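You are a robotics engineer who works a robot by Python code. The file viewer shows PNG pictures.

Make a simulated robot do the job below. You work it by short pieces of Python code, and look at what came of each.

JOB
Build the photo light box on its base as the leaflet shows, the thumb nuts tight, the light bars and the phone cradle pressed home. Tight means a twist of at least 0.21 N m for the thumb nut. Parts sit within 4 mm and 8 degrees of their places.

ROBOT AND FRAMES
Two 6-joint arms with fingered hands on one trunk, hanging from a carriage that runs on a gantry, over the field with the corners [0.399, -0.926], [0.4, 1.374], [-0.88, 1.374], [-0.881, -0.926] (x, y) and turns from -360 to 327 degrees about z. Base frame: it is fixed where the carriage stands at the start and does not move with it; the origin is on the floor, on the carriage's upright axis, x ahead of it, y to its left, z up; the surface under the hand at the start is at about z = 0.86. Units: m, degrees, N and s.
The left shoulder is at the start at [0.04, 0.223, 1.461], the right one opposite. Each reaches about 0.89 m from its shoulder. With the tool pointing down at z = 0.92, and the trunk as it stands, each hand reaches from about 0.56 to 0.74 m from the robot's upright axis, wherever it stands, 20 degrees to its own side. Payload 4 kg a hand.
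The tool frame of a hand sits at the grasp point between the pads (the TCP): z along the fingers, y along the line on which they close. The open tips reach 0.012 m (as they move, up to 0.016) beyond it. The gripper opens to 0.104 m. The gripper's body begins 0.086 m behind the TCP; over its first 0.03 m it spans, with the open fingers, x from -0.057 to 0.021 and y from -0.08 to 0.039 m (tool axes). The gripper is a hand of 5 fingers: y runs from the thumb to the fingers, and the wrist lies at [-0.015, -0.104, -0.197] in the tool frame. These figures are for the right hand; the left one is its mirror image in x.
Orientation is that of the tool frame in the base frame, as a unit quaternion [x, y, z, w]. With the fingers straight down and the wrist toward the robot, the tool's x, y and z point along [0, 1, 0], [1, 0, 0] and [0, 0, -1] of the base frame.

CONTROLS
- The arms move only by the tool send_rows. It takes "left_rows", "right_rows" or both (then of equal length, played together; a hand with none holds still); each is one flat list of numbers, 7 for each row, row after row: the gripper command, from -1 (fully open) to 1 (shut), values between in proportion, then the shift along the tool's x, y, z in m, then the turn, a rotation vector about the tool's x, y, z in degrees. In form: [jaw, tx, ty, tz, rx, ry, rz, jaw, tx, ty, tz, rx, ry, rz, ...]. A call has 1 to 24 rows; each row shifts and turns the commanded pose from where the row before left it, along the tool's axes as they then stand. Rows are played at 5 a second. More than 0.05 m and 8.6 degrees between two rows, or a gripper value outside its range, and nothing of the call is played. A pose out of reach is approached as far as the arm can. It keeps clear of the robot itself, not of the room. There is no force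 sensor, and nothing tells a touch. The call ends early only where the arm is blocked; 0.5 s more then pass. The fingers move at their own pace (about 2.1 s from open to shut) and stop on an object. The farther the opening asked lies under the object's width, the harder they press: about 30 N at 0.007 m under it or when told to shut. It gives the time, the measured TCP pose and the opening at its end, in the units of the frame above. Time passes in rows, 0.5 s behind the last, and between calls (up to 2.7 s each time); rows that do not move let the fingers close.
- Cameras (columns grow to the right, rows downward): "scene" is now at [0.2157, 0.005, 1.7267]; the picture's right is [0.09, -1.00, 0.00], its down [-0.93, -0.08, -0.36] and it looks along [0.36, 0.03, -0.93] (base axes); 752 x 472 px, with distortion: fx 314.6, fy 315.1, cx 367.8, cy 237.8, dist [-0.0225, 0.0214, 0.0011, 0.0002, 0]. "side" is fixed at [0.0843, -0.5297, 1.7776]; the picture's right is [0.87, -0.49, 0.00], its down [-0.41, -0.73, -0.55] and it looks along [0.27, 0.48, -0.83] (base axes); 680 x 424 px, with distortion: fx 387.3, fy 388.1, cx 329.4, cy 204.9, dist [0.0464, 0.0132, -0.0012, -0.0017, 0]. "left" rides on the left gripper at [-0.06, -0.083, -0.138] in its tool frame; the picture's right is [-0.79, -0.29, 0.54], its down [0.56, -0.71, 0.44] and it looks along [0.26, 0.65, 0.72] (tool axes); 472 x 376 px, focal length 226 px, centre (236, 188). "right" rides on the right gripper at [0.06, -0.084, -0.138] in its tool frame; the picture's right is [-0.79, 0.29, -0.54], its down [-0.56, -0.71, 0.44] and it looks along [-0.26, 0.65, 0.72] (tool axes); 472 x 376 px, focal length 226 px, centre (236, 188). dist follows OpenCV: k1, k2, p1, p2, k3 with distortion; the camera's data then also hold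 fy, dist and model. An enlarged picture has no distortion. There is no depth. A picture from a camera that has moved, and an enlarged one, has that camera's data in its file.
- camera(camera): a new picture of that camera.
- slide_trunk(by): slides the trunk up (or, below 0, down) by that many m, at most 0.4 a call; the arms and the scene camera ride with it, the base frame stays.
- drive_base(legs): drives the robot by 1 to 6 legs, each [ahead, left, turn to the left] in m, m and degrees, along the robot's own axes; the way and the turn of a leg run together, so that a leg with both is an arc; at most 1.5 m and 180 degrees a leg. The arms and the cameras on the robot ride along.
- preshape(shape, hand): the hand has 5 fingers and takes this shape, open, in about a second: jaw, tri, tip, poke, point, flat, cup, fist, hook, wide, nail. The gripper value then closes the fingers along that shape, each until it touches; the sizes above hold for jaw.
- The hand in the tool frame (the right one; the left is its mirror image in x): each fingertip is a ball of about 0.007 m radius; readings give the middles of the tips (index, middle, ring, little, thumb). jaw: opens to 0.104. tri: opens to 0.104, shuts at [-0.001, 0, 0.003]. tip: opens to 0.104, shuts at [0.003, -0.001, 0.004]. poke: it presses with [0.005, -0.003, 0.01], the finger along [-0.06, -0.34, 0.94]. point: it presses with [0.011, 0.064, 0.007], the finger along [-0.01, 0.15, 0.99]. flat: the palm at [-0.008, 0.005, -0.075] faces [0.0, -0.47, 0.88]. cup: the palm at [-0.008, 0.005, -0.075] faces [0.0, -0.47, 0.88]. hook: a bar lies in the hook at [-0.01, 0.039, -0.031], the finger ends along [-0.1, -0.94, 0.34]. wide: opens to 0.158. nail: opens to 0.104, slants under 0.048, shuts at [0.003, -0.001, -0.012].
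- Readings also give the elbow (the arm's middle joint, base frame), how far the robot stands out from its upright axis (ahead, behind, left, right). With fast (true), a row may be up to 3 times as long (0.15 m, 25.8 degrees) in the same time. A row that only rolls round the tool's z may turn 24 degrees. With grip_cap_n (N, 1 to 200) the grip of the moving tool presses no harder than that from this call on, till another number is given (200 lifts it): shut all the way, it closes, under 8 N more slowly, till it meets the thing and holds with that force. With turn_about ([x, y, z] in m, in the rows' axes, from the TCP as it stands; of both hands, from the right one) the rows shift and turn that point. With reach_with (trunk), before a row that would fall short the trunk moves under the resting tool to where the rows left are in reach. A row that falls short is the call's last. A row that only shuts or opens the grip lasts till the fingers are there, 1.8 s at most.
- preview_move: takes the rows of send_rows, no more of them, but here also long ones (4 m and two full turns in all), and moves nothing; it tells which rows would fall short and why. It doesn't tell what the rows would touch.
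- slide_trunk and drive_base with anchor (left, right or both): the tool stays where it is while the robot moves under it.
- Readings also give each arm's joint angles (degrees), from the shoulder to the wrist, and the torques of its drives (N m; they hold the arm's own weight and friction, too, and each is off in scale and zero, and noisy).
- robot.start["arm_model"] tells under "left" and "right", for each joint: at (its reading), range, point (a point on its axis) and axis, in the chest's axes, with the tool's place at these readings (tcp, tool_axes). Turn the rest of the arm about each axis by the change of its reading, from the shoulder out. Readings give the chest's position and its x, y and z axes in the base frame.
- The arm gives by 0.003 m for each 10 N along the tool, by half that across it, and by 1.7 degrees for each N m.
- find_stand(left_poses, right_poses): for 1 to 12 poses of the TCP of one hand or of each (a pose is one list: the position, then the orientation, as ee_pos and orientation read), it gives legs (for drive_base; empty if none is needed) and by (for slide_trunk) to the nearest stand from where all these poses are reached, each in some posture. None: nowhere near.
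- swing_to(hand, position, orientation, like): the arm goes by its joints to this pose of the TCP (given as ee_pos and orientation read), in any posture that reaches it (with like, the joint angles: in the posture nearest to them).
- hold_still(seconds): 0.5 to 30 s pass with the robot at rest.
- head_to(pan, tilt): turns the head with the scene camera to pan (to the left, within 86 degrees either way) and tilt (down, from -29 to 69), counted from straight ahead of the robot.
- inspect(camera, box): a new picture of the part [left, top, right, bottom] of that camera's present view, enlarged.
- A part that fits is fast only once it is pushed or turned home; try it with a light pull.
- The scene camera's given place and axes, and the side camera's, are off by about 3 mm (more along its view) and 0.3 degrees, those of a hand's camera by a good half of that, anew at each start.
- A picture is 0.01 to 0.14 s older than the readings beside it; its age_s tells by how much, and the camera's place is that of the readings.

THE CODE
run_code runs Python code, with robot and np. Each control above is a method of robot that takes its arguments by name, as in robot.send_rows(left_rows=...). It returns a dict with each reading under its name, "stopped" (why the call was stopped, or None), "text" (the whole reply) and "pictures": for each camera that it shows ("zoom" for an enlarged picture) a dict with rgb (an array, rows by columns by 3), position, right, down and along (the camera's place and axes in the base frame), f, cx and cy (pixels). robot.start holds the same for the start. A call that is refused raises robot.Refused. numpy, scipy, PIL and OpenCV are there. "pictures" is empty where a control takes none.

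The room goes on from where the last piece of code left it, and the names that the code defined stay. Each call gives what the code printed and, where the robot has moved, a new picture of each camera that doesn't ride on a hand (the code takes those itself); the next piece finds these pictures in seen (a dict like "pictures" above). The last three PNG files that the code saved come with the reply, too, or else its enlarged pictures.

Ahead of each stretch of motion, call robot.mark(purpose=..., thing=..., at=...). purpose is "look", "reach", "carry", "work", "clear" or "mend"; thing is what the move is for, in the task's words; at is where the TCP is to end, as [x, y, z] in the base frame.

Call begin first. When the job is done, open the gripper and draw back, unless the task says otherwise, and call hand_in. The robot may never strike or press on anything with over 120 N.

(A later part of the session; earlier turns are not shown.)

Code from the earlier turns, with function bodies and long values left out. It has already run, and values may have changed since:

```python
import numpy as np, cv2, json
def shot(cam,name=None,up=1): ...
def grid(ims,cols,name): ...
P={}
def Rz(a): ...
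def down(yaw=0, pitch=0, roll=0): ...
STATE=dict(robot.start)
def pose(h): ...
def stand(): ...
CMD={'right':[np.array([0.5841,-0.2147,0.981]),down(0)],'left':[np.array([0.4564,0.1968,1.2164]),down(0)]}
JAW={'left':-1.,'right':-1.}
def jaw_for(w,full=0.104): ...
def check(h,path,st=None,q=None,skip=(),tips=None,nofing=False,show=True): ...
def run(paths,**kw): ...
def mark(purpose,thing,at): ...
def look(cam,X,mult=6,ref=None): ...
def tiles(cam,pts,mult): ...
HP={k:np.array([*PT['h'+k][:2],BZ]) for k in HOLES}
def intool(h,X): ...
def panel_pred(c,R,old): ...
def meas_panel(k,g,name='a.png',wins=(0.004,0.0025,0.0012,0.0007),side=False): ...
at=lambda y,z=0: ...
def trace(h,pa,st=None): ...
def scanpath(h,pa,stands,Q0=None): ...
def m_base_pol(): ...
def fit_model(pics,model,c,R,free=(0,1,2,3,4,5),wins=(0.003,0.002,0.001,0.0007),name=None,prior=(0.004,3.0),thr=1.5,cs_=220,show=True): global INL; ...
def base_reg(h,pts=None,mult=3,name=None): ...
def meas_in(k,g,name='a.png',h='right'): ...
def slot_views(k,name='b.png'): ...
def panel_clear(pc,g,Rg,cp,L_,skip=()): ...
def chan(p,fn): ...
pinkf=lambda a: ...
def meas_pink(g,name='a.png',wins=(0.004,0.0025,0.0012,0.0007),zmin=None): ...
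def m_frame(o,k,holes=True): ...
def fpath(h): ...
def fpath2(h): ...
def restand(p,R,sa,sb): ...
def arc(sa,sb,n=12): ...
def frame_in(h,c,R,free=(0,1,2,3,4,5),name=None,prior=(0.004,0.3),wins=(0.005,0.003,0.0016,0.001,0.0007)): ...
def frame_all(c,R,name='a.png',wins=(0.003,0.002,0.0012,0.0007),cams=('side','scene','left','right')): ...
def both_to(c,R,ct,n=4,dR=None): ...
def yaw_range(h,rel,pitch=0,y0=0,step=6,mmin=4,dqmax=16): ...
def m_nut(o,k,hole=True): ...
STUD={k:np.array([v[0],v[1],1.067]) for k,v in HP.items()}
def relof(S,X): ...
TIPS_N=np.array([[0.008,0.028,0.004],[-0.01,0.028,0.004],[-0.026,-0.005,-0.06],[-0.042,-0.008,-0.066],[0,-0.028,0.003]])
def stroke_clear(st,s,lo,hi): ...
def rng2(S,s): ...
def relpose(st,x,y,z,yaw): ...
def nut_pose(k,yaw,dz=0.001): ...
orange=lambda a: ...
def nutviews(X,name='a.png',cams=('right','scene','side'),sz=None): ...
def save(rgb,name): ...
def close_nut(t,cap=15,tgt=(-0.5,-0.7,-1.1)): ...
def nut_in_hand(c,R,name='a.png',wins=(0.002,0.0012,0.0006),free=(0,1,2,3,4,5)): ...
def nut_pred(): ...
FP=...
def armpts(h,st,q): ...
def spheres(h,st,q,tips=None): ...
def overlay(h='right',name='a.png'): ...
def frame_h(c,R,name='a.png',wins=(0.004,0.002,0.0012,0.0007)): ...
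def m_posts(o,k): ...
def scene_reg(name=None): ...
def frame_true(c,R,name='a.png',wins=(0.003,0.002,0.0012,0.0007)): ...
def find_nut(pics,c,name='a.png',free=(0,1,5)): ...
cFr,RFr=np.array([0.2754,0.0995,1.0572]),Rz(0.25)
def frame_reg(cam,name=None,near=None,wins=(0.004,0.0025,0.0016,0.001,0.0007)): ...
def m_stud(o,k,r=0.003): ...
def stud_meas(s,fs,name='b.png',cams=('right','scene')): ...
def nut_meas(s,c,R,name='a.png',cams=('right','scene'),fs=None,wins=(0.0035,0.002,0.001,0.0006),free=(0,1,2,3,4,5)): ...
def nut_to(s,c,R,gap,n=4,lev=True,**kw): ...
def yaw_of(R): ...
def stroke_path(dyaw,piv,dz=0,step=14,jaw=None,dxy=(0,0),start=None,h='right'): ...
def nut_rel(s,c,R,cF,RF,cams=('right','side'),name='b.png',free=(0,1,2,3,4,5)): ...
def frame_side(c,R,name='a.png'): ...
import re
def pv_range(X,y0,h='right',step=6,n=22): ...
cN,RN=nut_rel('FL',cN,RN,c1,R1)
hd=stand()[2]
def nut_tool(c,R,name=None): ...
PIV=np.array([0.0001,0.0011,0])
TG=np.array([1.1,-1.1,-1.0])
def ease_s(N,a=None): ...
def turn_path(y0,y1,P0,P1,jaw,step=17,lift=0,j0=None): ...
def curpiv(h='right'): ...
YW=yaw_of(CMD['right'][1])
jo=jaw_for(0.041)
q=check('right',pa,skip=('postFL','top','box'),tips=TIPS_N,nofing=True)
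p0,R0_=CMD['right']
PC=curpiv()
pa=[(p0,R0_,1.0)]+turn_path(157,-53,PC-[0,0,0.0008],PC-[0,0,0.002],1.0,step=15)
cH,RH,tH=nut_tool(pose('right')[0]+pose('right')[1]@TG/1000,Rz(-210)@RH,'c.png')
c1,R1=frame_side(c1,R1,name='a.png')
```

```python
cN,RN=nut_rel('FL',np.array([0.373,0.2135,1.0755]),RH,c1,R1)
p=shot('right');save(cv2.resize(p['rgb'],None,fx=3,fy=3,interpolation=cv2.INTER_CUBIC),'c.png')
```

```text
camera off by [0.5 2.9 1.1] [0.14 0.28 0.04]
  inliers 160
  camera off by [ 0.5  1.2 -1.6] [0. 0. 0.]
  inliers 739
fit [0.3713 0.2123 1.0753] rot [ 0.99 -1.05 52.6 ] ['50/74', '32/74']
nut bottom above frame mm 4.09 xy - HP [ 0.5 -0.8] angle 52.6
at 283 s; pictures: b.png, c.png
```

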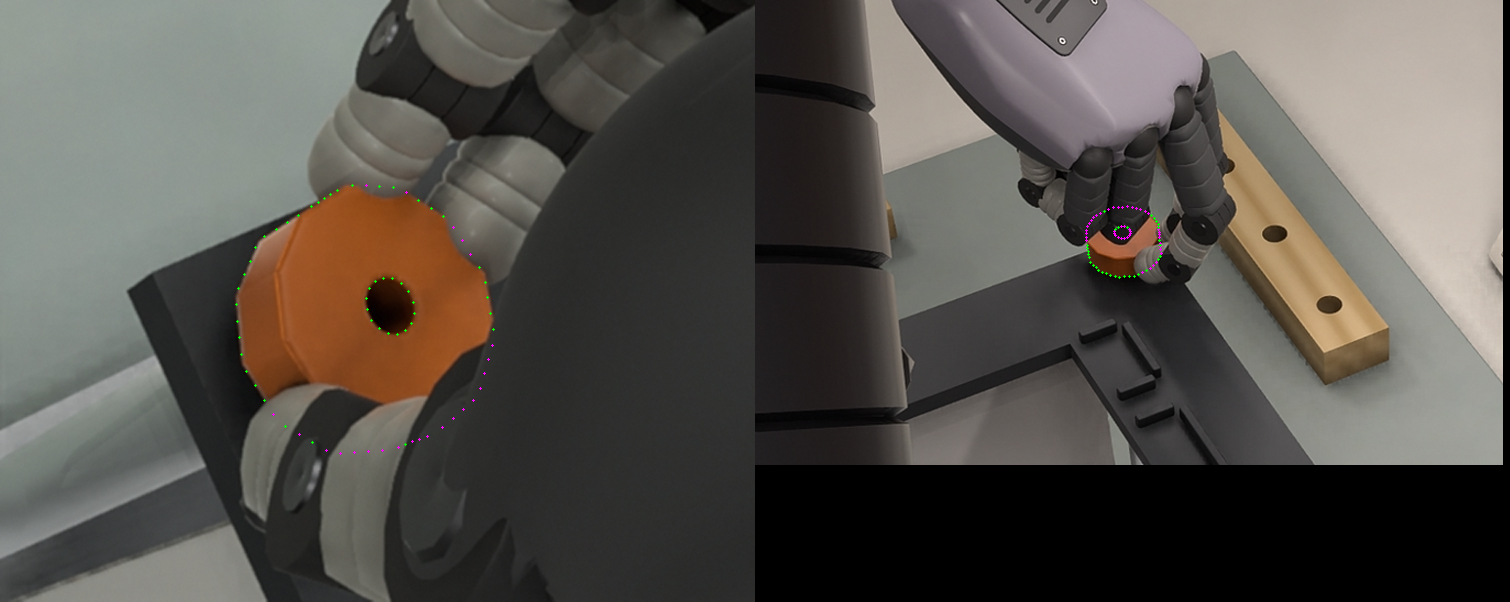

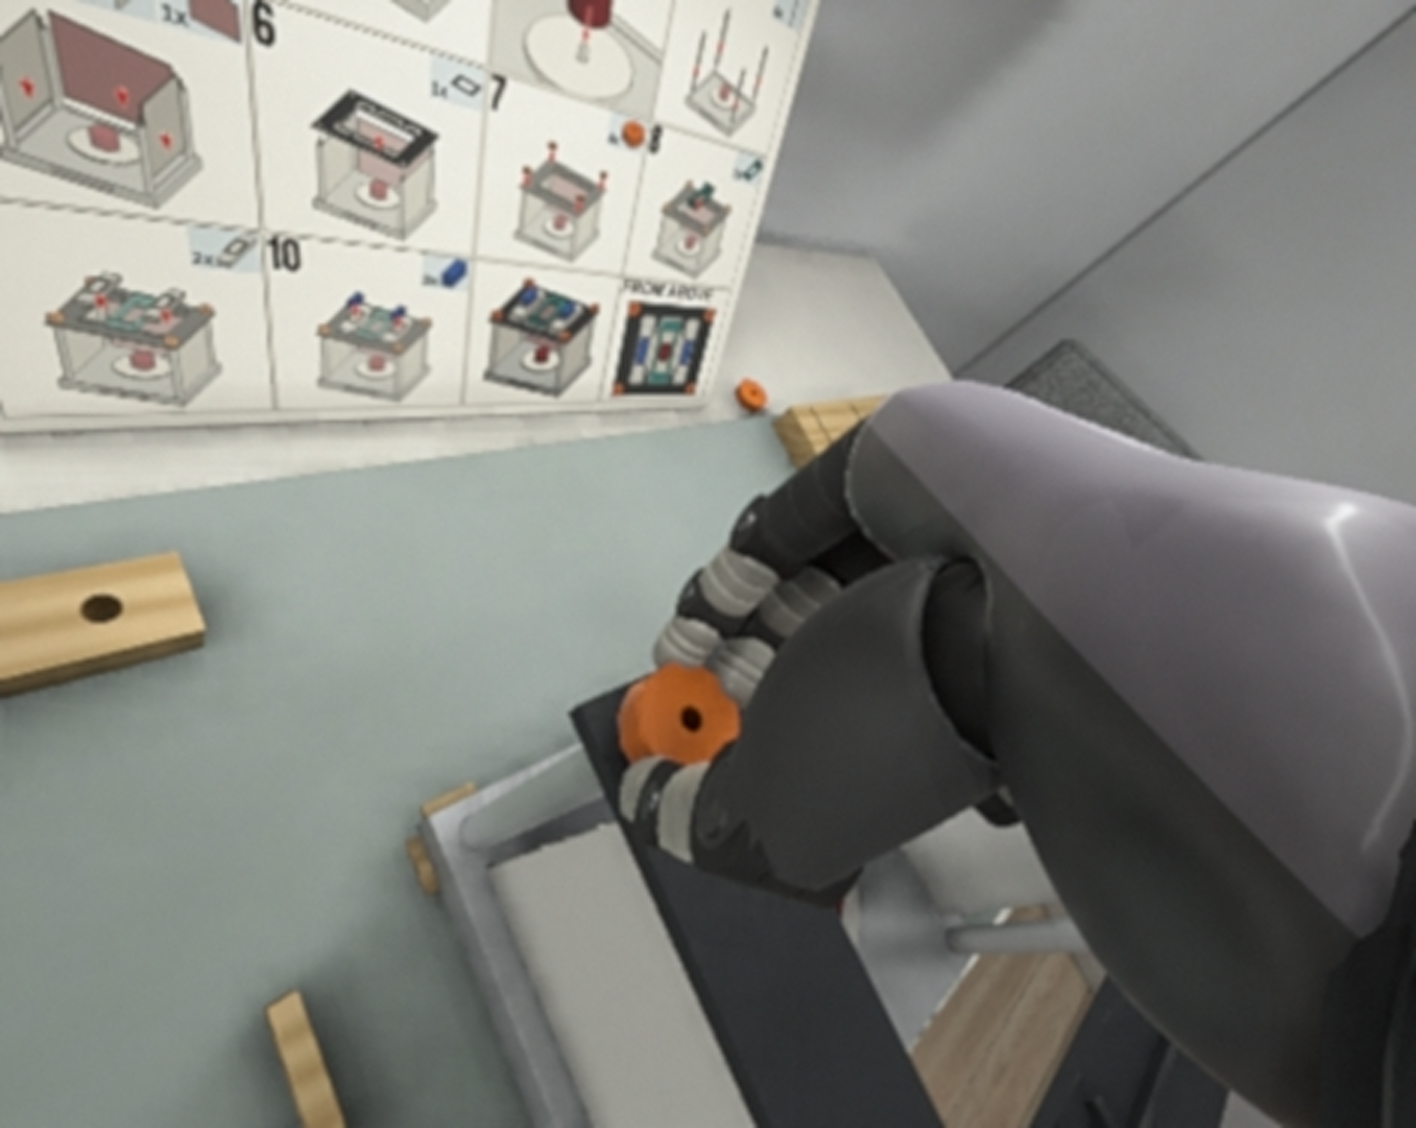

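```python
JO=jaw_for(0.040)
def wind_back(y1,PCn,lift=0.002):
    p0,R0_=CMD['right'];y0=yaw_of(R0_)
    while y0>y1:y0-=360
    pa=[(p0,R0_,JO)]+turn_path(y0,y1,curpiv(),PCn,JO,step=20,lift=lift)
    mark('work','thumb nut',pa[-1][0]);return run({'right':pa})
def stroke(y0,y1,PCa,dz,cap=15,step=16):
    p0,R0_=CMD['right'];p1=PCa-R0_@PIV
    pa=([(p1,R0_,JO)] if np.linalg.norm(p1-p0)>0.0012 else [])+[(p0 if np.linalg.norm(p1-p0)<=0.0012 else p1,R0_,1.0)]+turn_path(y0,y1,PCa,PCa+[0,0,dz],1.0,step=step)
    mark('work','thumb nut',pa[-1][0]);r=run({'right':pa},grip_cap_n=cap);print('torques',STATE['right_joint torques'][4:],STATE['right_joint torques'][0]);return r
def nut_now(Rg,name=None,t=None):
    p,Rt=pose('right');return nut_tool(p+Rt@(TG if t is None else t)/1000,Rg,name)
def flat(R):return Rz(np.degrees(np.arctan2(R[1,0],R[0,0])))
PC0=PC.copy();print(PC0)
wind_back(157,PC0-[0,0,0.0006])
cH,RH,tH=nut_now(flat(RH),'a.png')
c1,R1=frame_side(c1,R1,name=None)
cN,RN=nut_rel('FL',cN,flat(RH),c1,R1,cams=('right','scene'))
```

```text
[0.3722 0.2149 1.0744]
right tcp [0.3748 0.2106 1.0738] err mm [ 1.5 -3.9  0. ] deg [ 0.06 -0.1   0.41] open 0.0401 q [ 40.5  12.5  55.2  46.6 -99.7 -92.8] t 286.9
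nut in tool [ 0.56 -0.12 -1.18] angle 52.3 inl 71
fit [0.2767 0.0997 1.0572] rot [ 0.    0.   -0.32] ['124/378', '44/378', '136/378']
frame - base centre mm [0.6 1. ] yaw -0.32
  camera off by [ 3.9 -2.8 -0.5] [ 0.31 -0.13 -0.25]
  inliers 280
  camera off by [ 0.  -1.  -1.3] [ 0.01 -0.05  0.  ]
  inliers 862
fit [0.3708 0.213  1.0752] rot [ 0.47  0.08 52.05] ['72/74', '59/74']
nut bottom above frame mm 4.04 xy - HP [-0.2 -0.3] angle 52.0
at 287 s; pictures: scene, side, a.png, b.png
```

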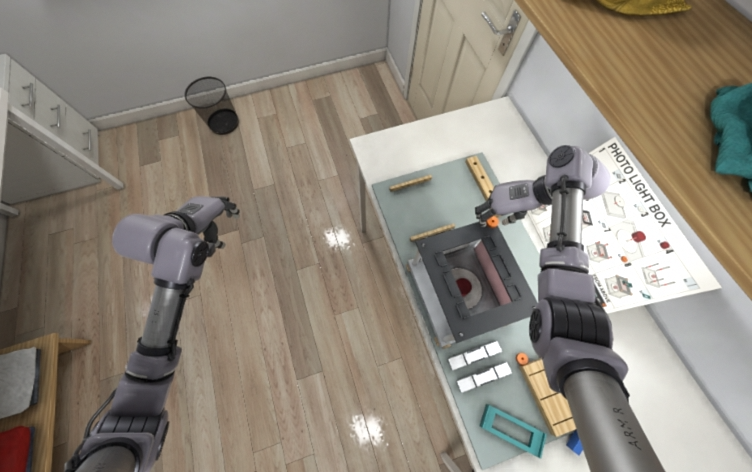

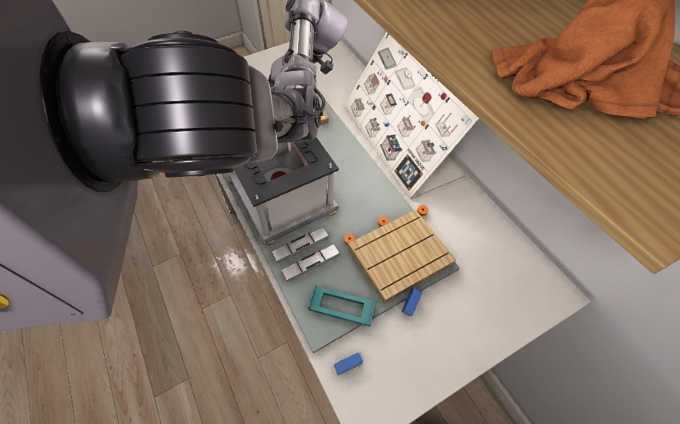

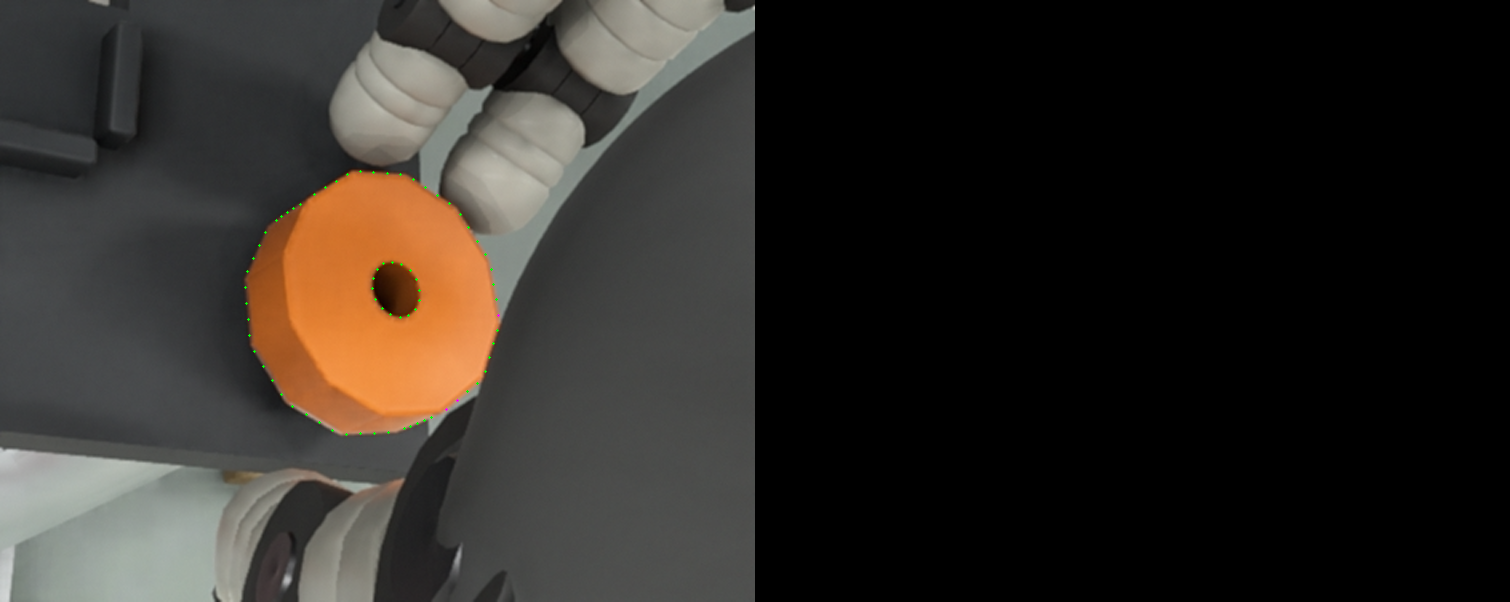

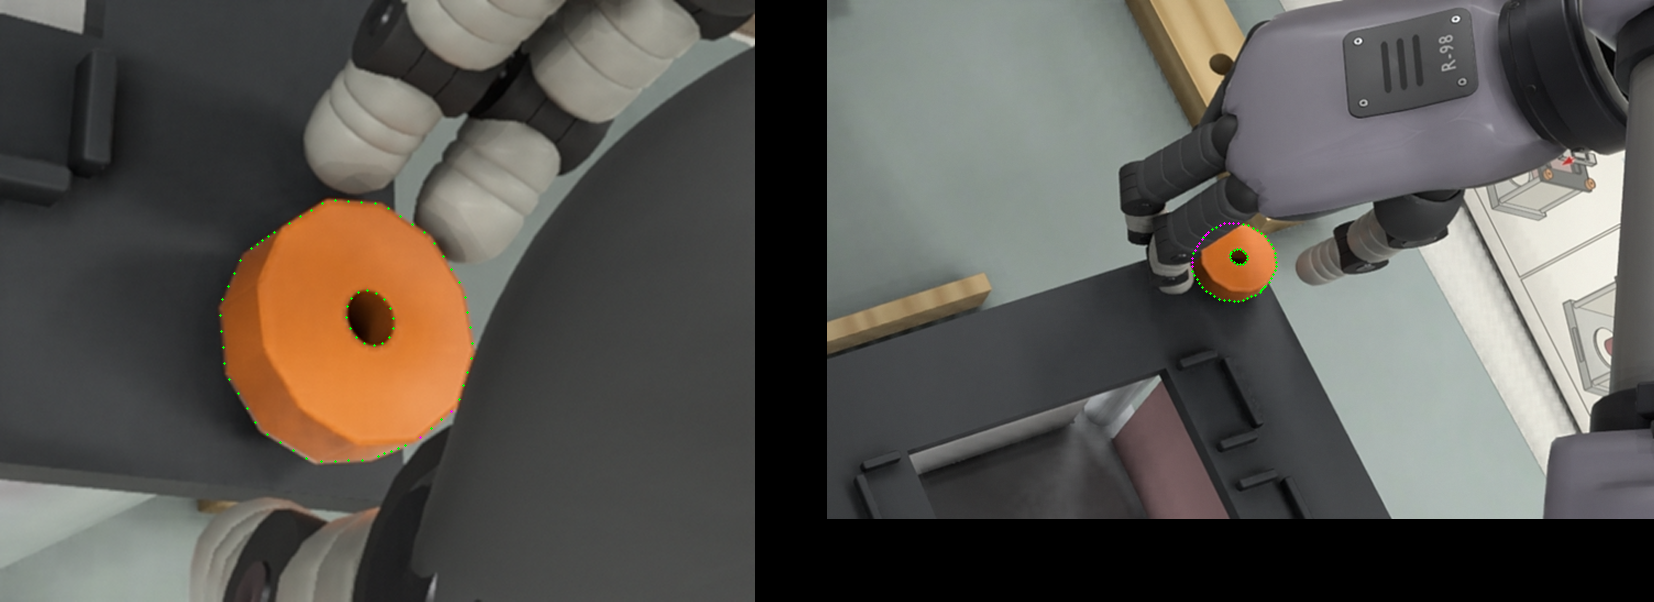

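```python
LOG=[]
def meas(s,cams=('right','scene'),name=None):
    global cH,RH,tH,c1,R1,cN,RN,hN
    cH,RH,tH=nut_now(flat(RH),None)
    pics=[]
    for cam in cams:
        T=tiles(cam,[STUD[s]-[0,0,0.01]]+FP,2.5 if cam in('left','right') else 6)
        pics.append(T)
    cN,RN=nut_rel(s,cN,flat(RH),c1,R1,cams=cams,name=name)
    hN=(cN-RN[:,2]*0.014)[2]-cFr[2];LOG.append((s,STATE['clock'],round(hN*1000,2),round(yaw_of(RH)-90,1)))
def cycle(s,y0,y1,dz=-0.0006,cap=15,cams=('right','scene'),name=None):
    global PC0,RH,cN
    stroke(y0,y1,PC0,dz,cap=cap);PC0=PC0+[0,0,dz];wind_back(y0,PC0)
    RH=Rz(y1-y0)@RH;cN=cN+[0,0,dz];meas(s,cams,name)
PC0=curpiv()
for i in range(3):cycle('FL',157,-53,name='b.png' if i==2 else None)
print(LOG)
```

```text
right tcp [0.3742 0.2124 1.0745] err mm [ 2.7 -3.3  1.3] deg [ 0.11 -0.33  0.2 ] open 0.0217 q [  44.3   -8.5   36.4  -36.2 -103.   125.3] t 291.1
torques [-1.23, -0.6, -0.06] 18.07
right tcp [0.3755 0.2125 1.0745] err mm [ 2.2 -2.   1.3] deg [ 0.16 -0.03  0.16] open 0.0405 q [ 40.6  12.6  55.   46.9 -99.5 -92.6] t 295.3
nut in tool [ 2.22  1.   -1.66] angle -158.0 inl 73
  camera off by [ 3.  -2.2  0.3] [ 0.08 -0.17 -0.16]
  inliers 280
  camera off by [ 0.2 -1.3 -1.2] [-0.01 -0.05  0.08]
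  inliers 865
fit [0.3706 0.2134 1.0752] rot [  -0.11    0.53 -158.41] ['74/74', '56/74']
nut bottom above frame mm 4.03 xy - HP [-0.4  0.1] angle -158.4
right tcp [0.3731 0.2125 1.0753] err mm [ 1.6 -3.2  2.7] deg [ 0.07 -0.22  0.34] open 0.0211 q [  44.4   -8.5   36.2  -36.2 -103.   125.2] t 299.6
torques [-1.08, -0.5, -0.07] 18.23
right tcp [0.3765 0.2111 1.0742] err mm [ 3.2 -3.4  1.6] deg [ 0.09 -0.35 -0.  ] open 0.0402 q [ 40.3  12.6  55.7  46.8 -99.7 -92.3] t 303.7
nut in tool [ 1.83  2.13 -0.8 ] angle -8.1 inl 70
  camera off by [ 2.6 -3.   0. ] [ 0.31 -0.22  0.05]
  inliers 284
  camera off by [ 0.2 -1.6 -1.4] [-0.   -0.06  0.07]
  inliers 871
fit [0.3708 0.2138 1.0751] rot [-0.28  0.33 -8.94] ['72/74', '56/74']
nut bottom above frame mm 3.92 xy - HP [-0.2  0.3] angle -8.9
right tcp [0.3728 0.211  1.0748] err mm [ 1.3 -4.7  2.8] deg [-0.04 -0.25 -0.17] open 0.0225 q [  44.2   -8.4   36.6  -36.2 -103.3  125.4] t 308.0
torques [-1.17, -0.46, -0.08] 17.19
right tcp [0.3767 0.2105 1.0749] err mm [ 3.4 -4.   2.9] deg [ 0.51  0.06 -0.  ] open 0.0403 q [ 40.4  12.7  55.5  47.1 -99.5 -92.4] t 312.0
nut in tool [ 2.02  2.65 -1.48] angle 141.5 inl 74
  camera off by [ 3.6 -3.2  1.2] [ 0.12 -0.22 -0.6 ]
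  inliers 283
  camera off by [ 0.3 -1.  -1.2] [ 0.01 -0.04 -0.02]
  inliers 861
fit [0.3706 0.2124 1.0748] rot [  0.27  -0.52 140.13] ['74/74', '55/74']
nut bottom above frame mm 3.62 xy - HP [-0.4 -0.8] angle 140.1
[('FL', 295.3, np.float64(4.03), np.float64(-158.0)), ('FL', 303.7, np.float64(3.92), np.float64(-8.1)), ('FL', 312.0, np.float64(3.62), np.float64(-218.5))]
at 312 s; pictures: scene, side, b.png
```

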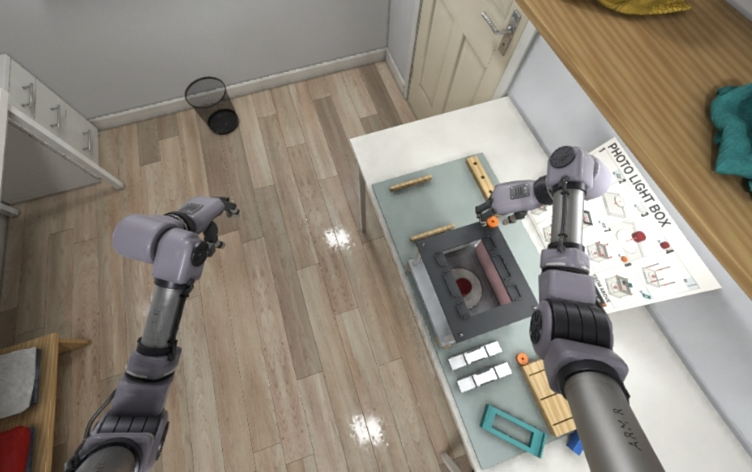

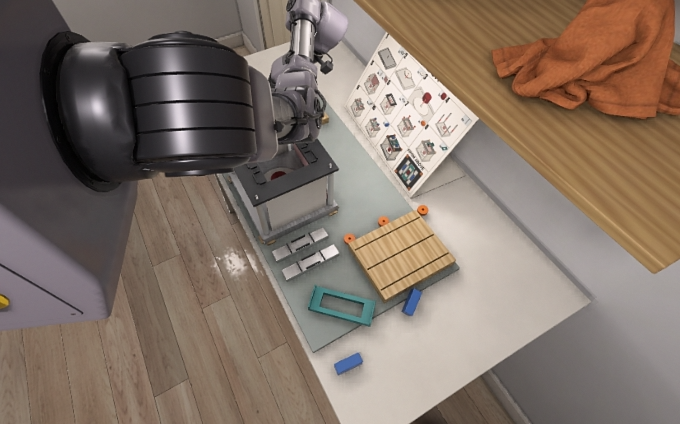

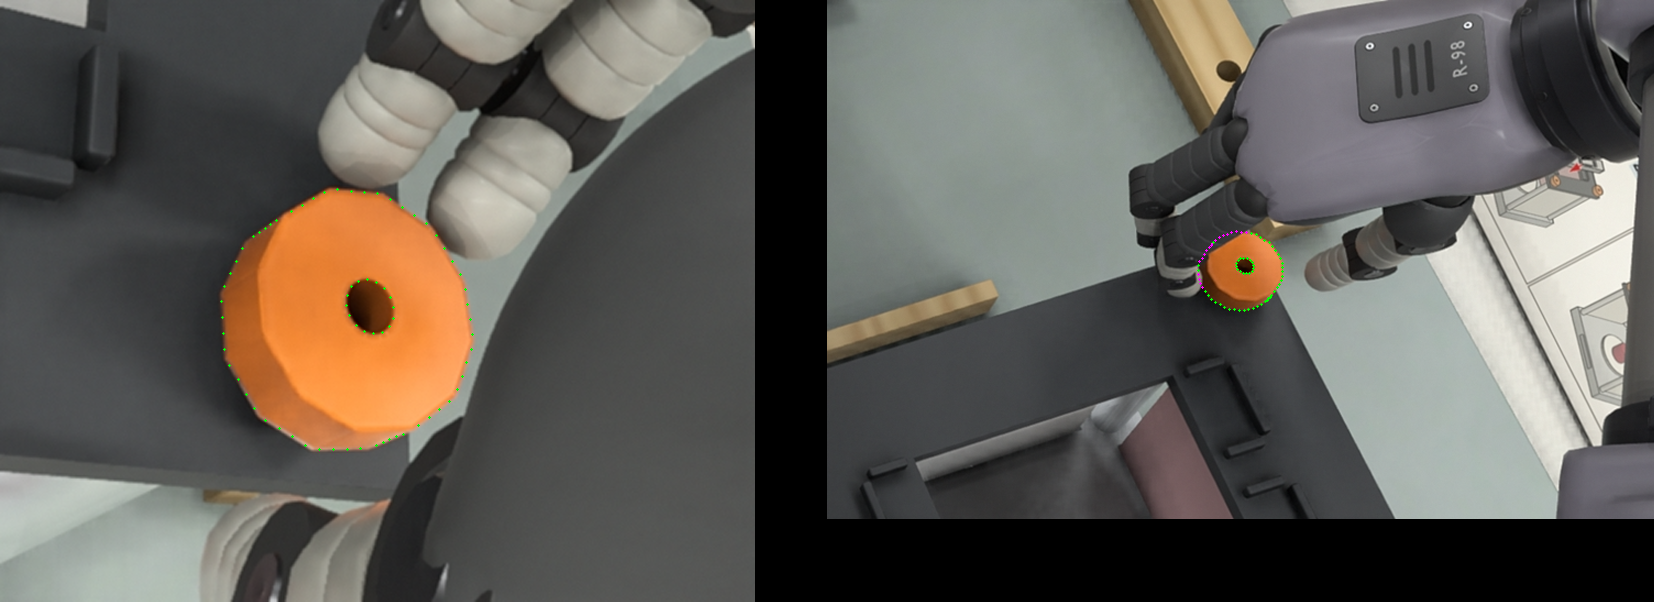

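```python
ims=[]
for cam,X in(('scene',np.r_[HP['FL'][:2],0.91]),('right',np.r_[HP['FL'][:2],1.0]),('side',np.r_[HP['FR'][:2],0.93]),('side',np.r_[HP['NR'][:2],0.93])):
    p=look(cam,X,6 if cam!='right' else 3);ims.append(cv2.resize(p['rgb'],(980,int(980*p['rgb'].shape[0]/p['rgb'].shape[1])),interpolation=cv2.INTER_CUBIC))
grid(ims,2,'a.png')
print([k for k in P.keys()])
```

```text
['disc', 'posts', 'frame', 'base', 'bars', 'rack', 'cradle', 'nuts', 'L0', 'R0', 'far', 'frame2', 'posts1', 'rack1', 'small1', 'bars1', 'posts2', 'disc2', 'blk_r', 'box3', 'nuts2', 'frame_on']
at 312 s; pictures: a.png
```

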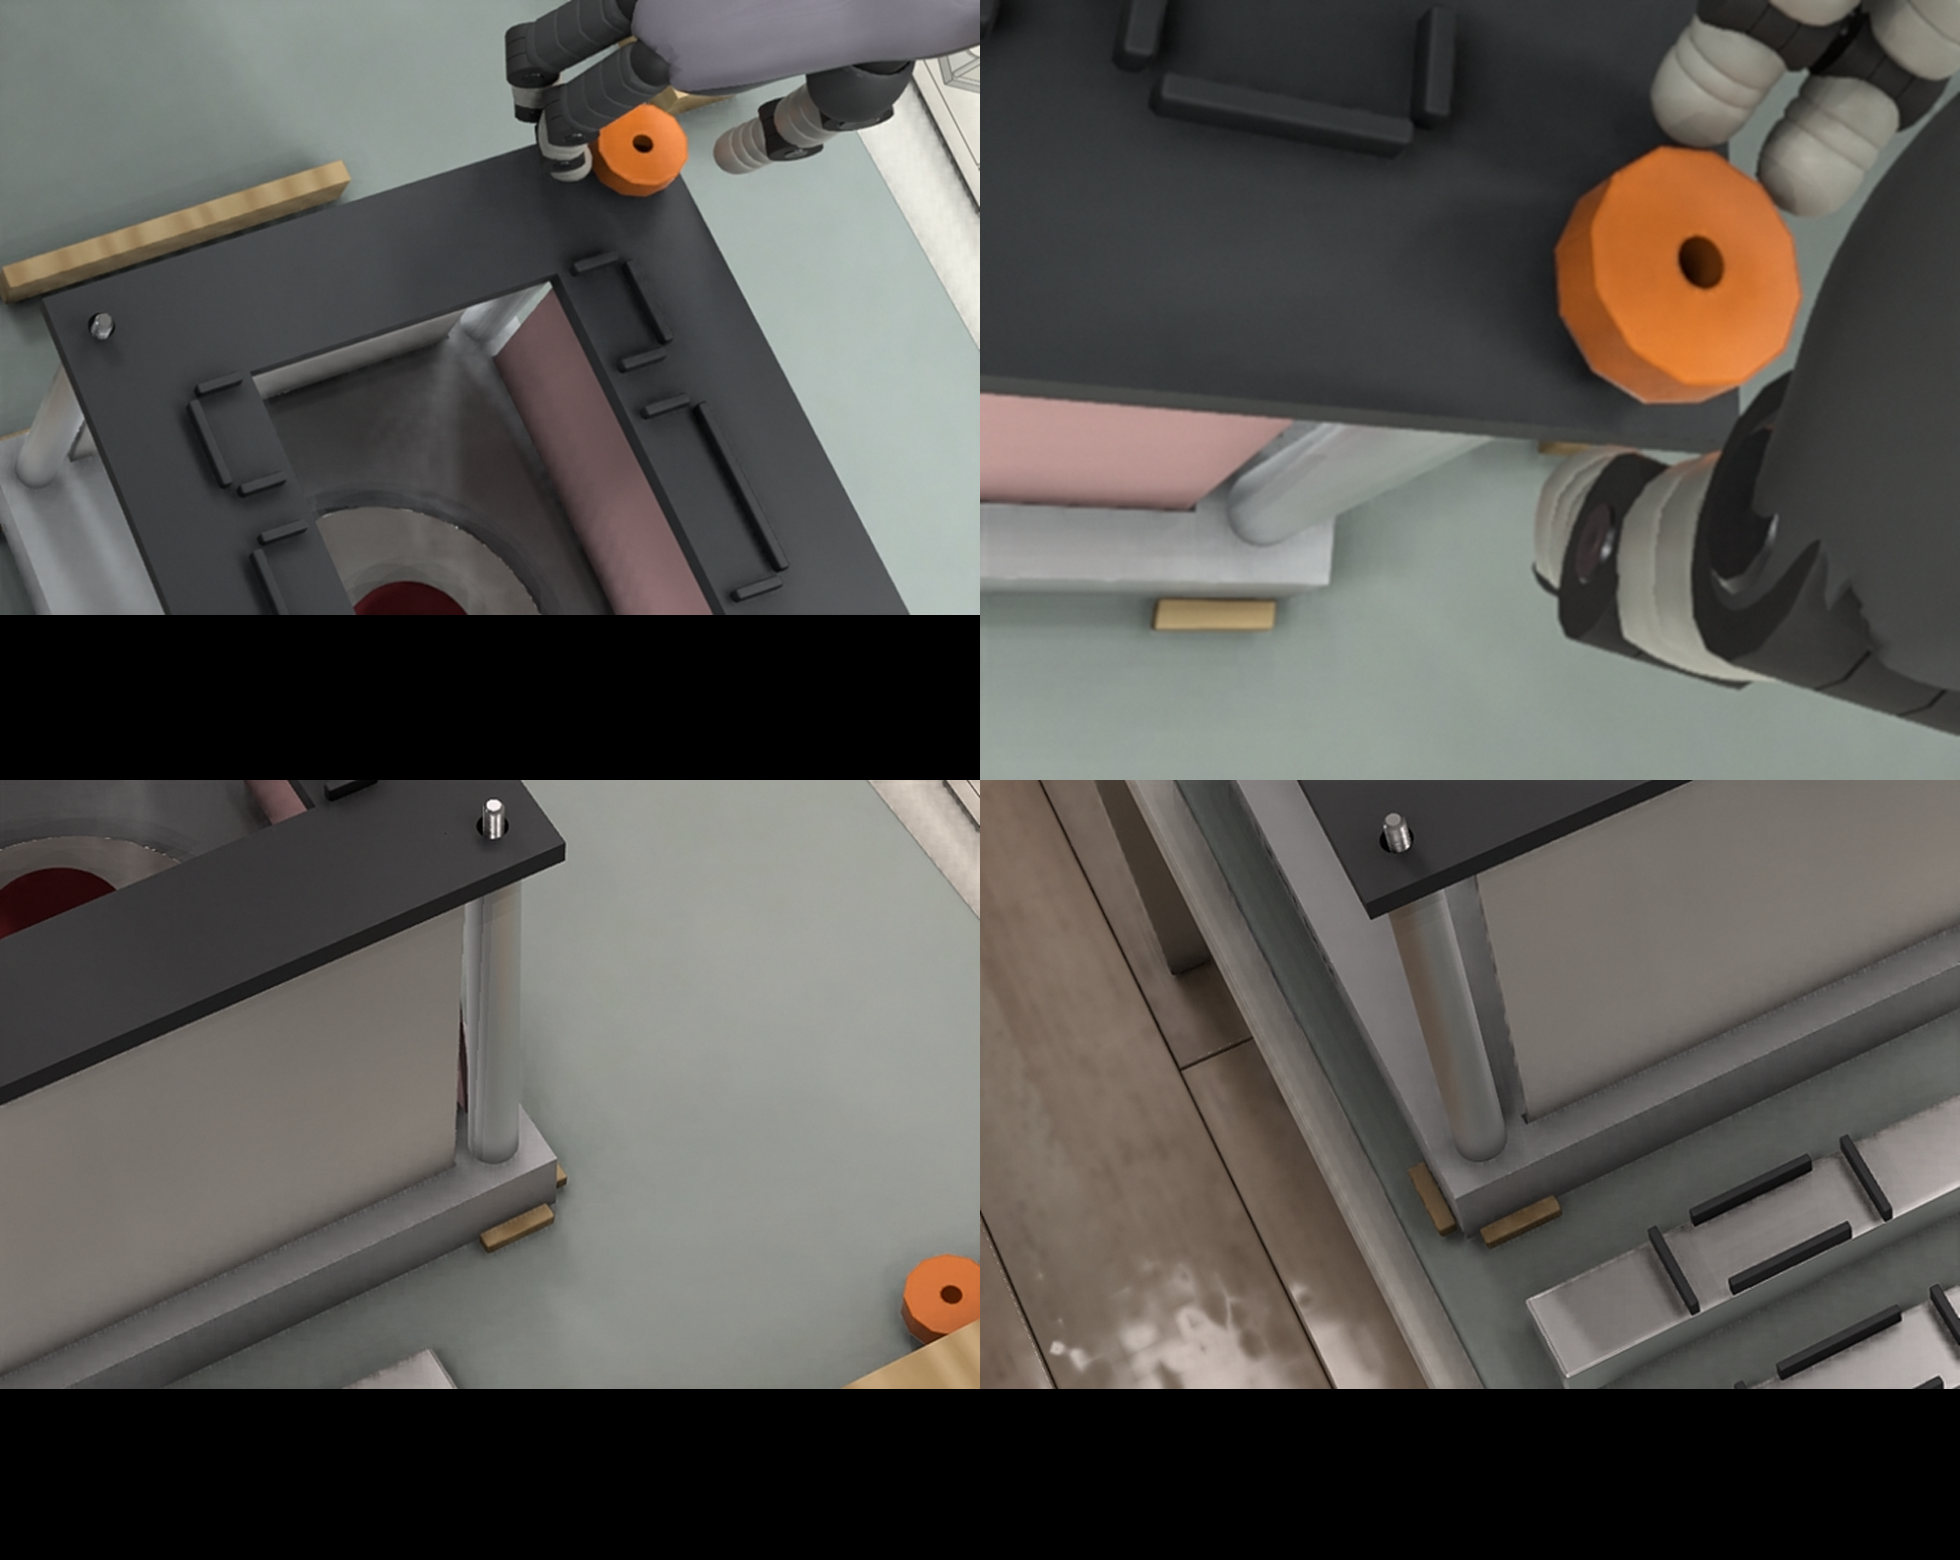

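```python
for k in('posts','posts1','posts2','base'):
    v=P[k];print(k,type(v),v['rgb'].shape if isinstance(v,dict) and 'rgb' in v else len(v))
def im_(v):
    v=v if isinstance(v,dict) and 'rgb' in v else v[0]
    return cv2.resize(v['rgb'],(980,int(980*v['rgb'].shape[0]/v['rgb'].shape[1])),interpolation=cv2.INTER_CUBIC)
grid([im_(P[k]) for k in('posts','posts1','posts2','base')],2,'a.png')
r=robot.inspect(camera='side',box=[345,30,480,200]);p=r['pictures']['zoom'];print(p['rgb'].shape)
ims=[]
for b in([375,95,445,140],[400,60,470,105],[355,115,425,160],[370,150,440,195]):
    p=robot.inspect(camera='side',box=b)['pictures']['zoom'];ims.append(cv2.resize(p['rgb'],(980,int(980*p['rgb'].shape[0]/p['rgb'].shape[1])),interpolation=cv2.INTER_CUBIC))
grid(ims,2,'b.png')
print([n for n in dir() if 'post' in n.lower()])
```

```text
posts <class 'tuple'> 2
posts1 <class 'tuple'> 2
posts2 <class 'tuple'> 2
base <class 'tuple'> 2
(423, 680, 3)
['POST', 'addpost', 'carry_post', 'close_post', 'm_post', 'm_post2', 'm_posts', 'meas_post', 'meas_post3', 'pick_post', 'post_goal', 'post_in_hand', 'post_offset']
at 312 s; pictures: a.png, b.png
```

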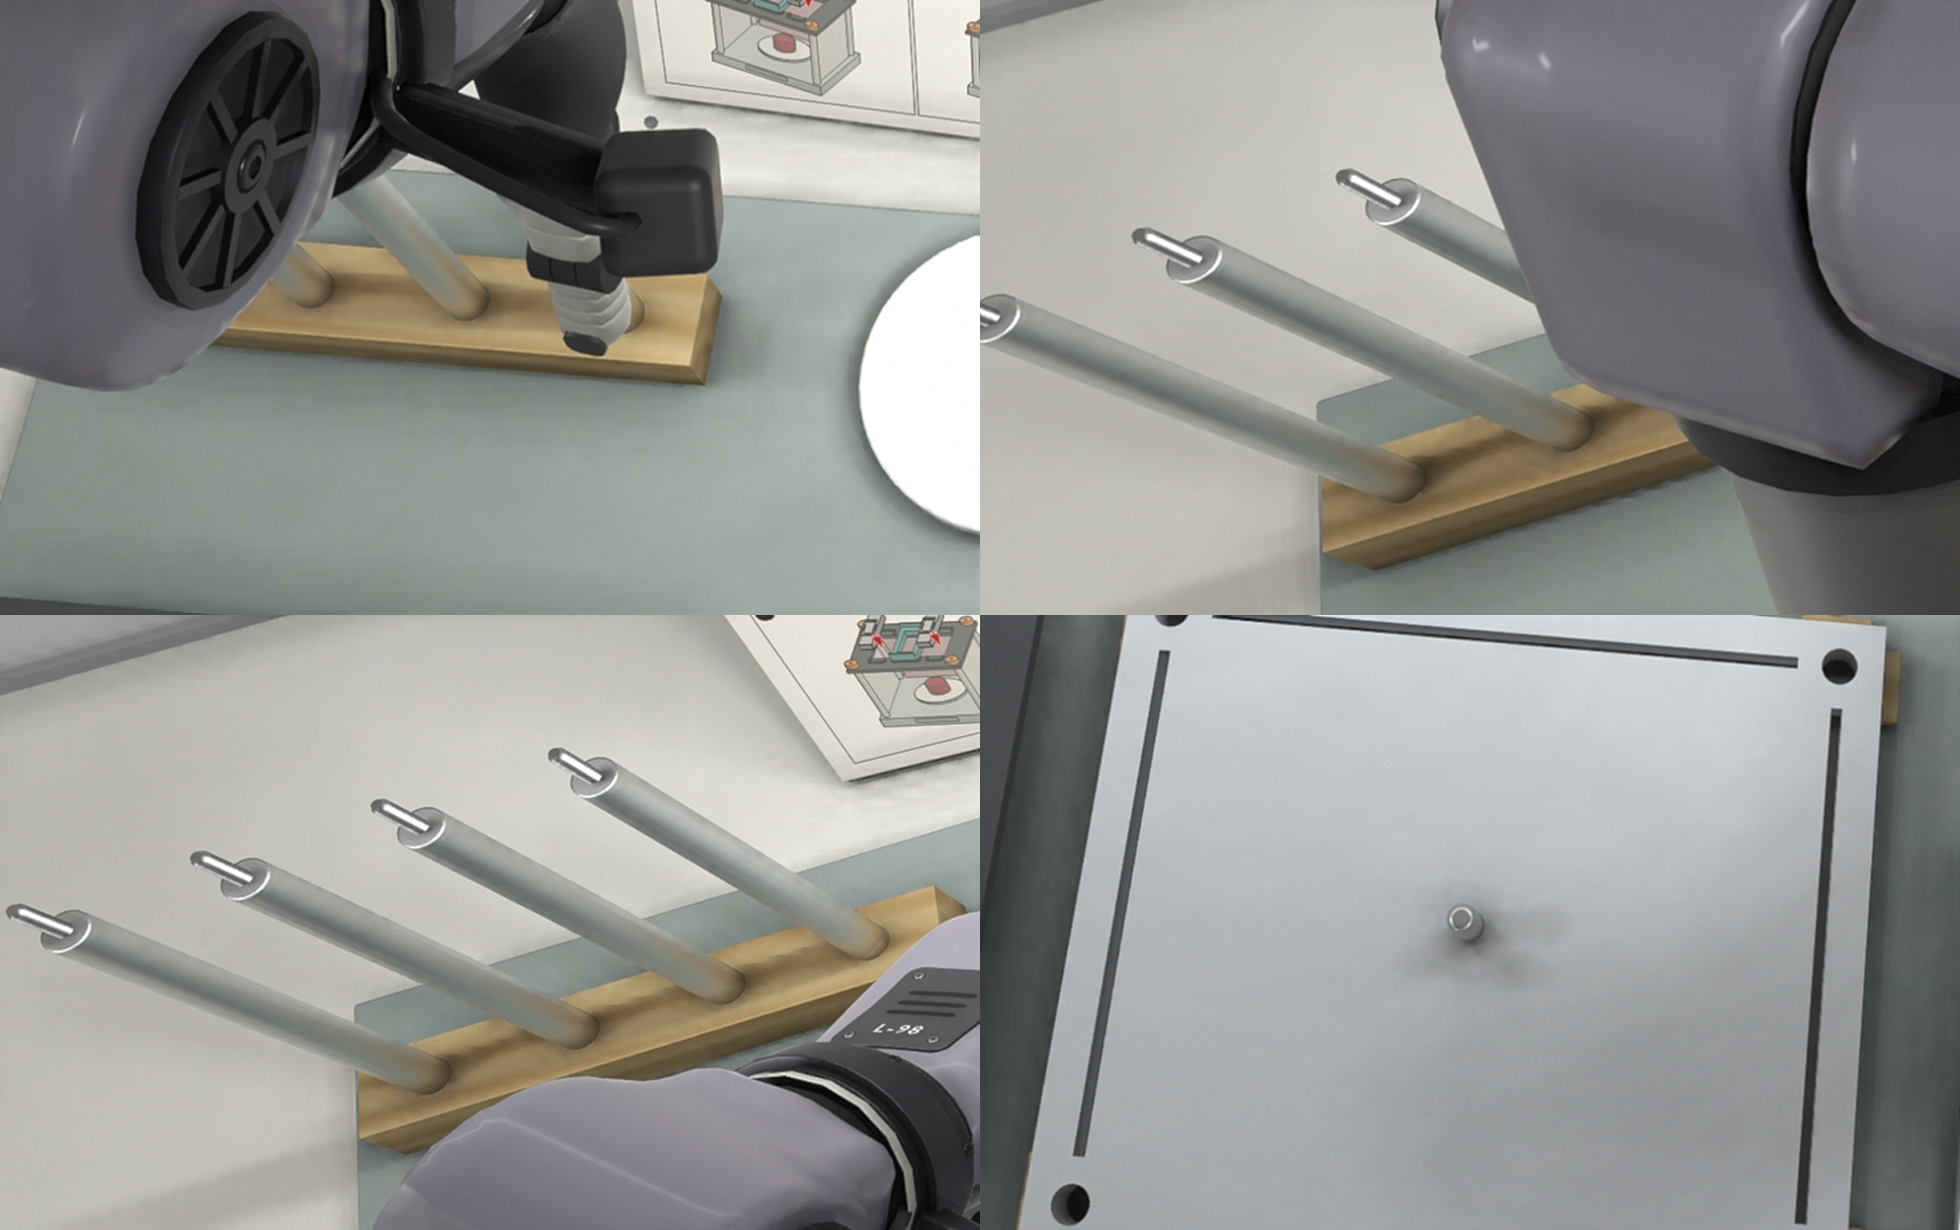

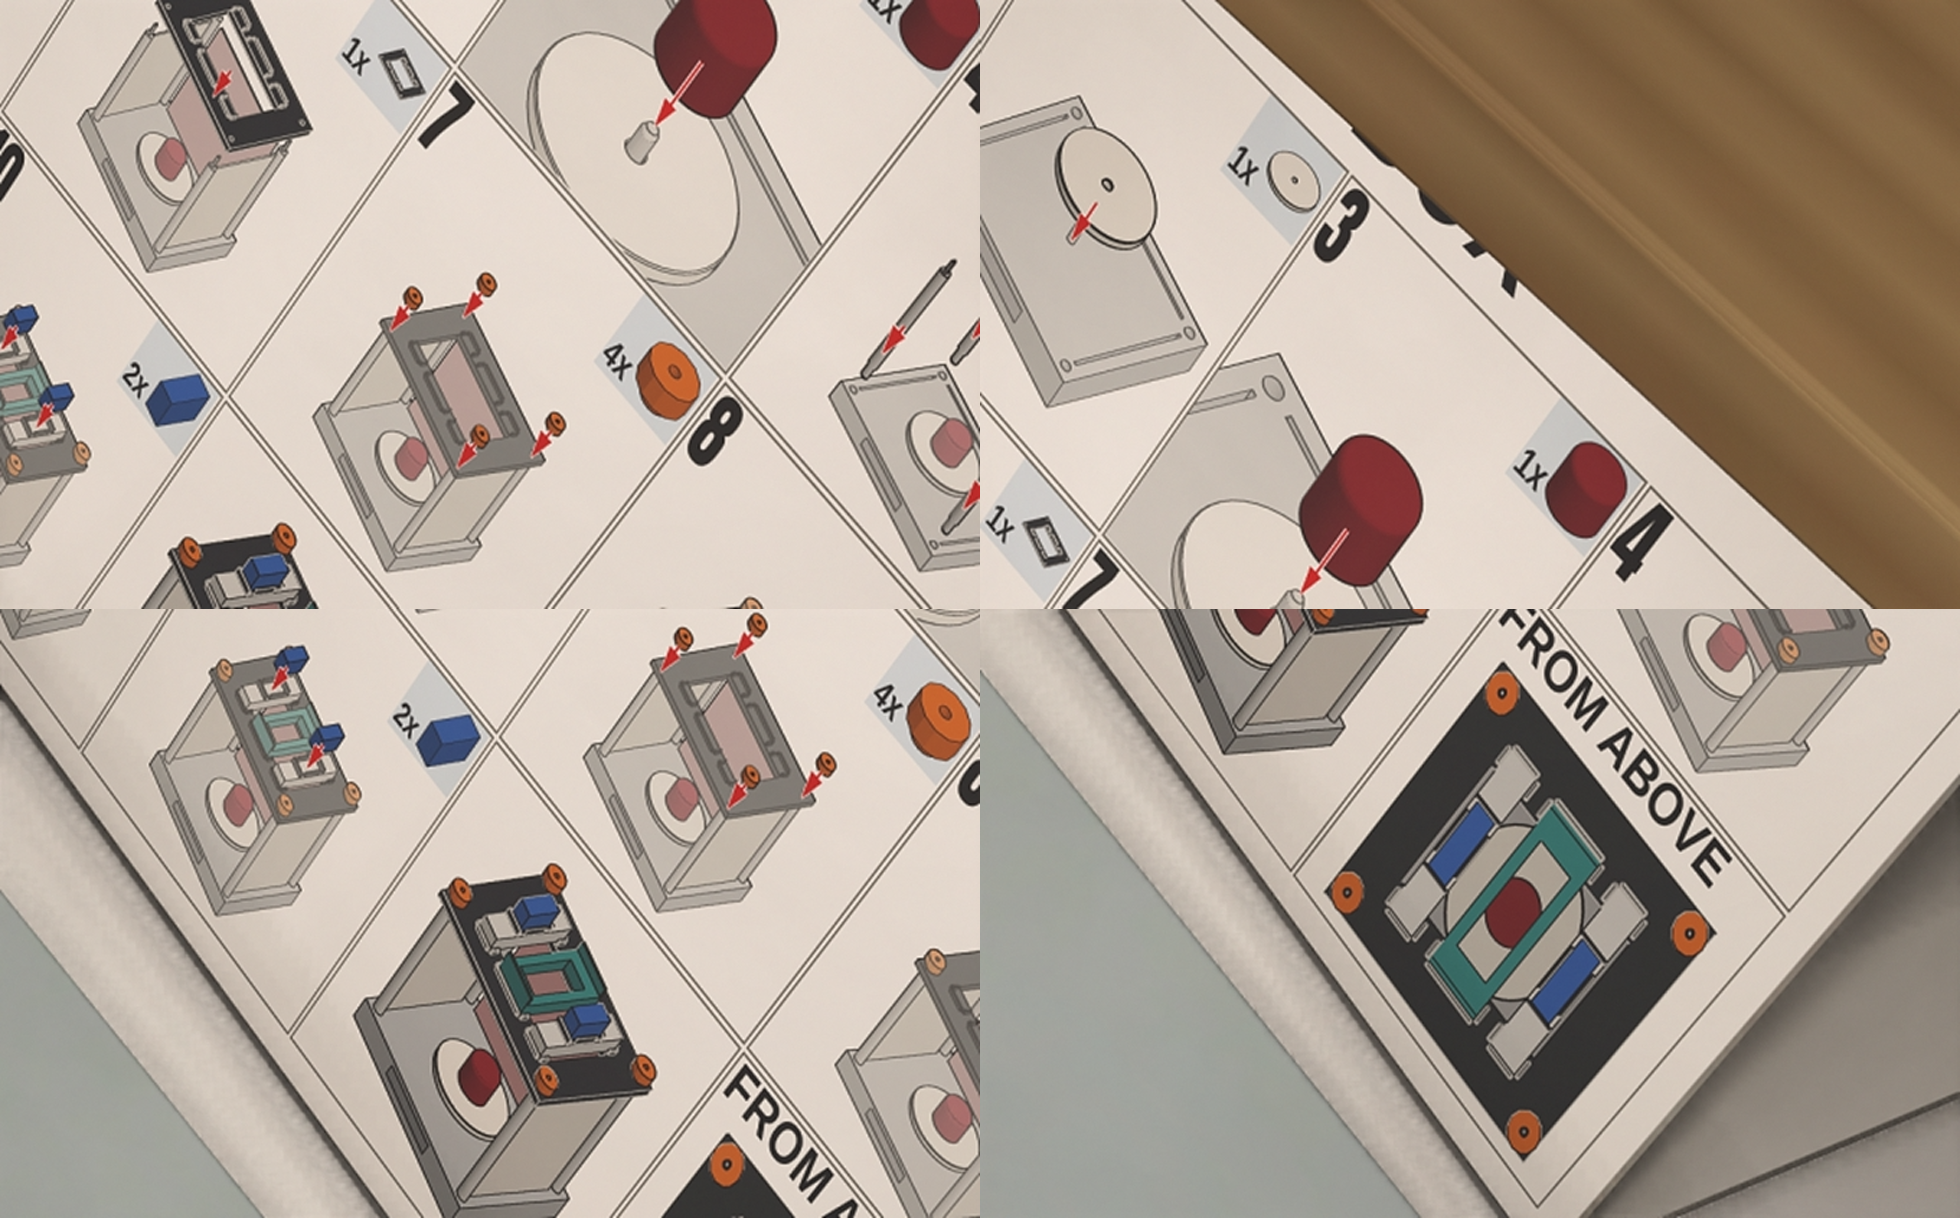

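```python
def pv_tips(rows,h='right'):
    t=robot.preview_move(**{h+'_rows':rows})['text'];m=re.search(r'base frame\): (\[\[.*?\]\])',t);return np.array(eval(m.group(1)))
def cmd_true(h='right'):
    """the robot's own commanded TCP, from previews"""
    R=CMD[h][1];tp=np.array(STATE[h+'_fingertips']);out=[]
    for k in range(4):
        d=np.ones(3)*0.00025*k
        T=pv_tips([JAW[h],*(R.T@d).tolist(),0,0,0],h);out.append((T-tp@R.T-d).mean(0))
    return np.mean(out,0)
print(cmd_true(),CMD['right'][0],pose('right')[0])
for dz,roll in((0.00004,0),(0.00004,-9),(0.0002,-9),(0.0002,0)):
    a=pv_tips([JAW['right'],0,0,-dz,0,0,-roll]*24);b=pv_tips([JAW['right'],0,0,0,0,0,-roll]*24);print(dz,roll,(a-b).mean(0)*1000)
```

```text
[0.3753 0.2113 1.074 ] [0.3733 0.2145 1.072 ] [0.3767 0.2105 1.0749]
4e-05 0 [0. 0. 0.]
4e-05 -9 [0. 0. 0.]
0.0002 -9 [0. 0. 5.]
0.0002 0 [ 0.  -0.2  5. ]
at 312 s; pictures: scene, side
```

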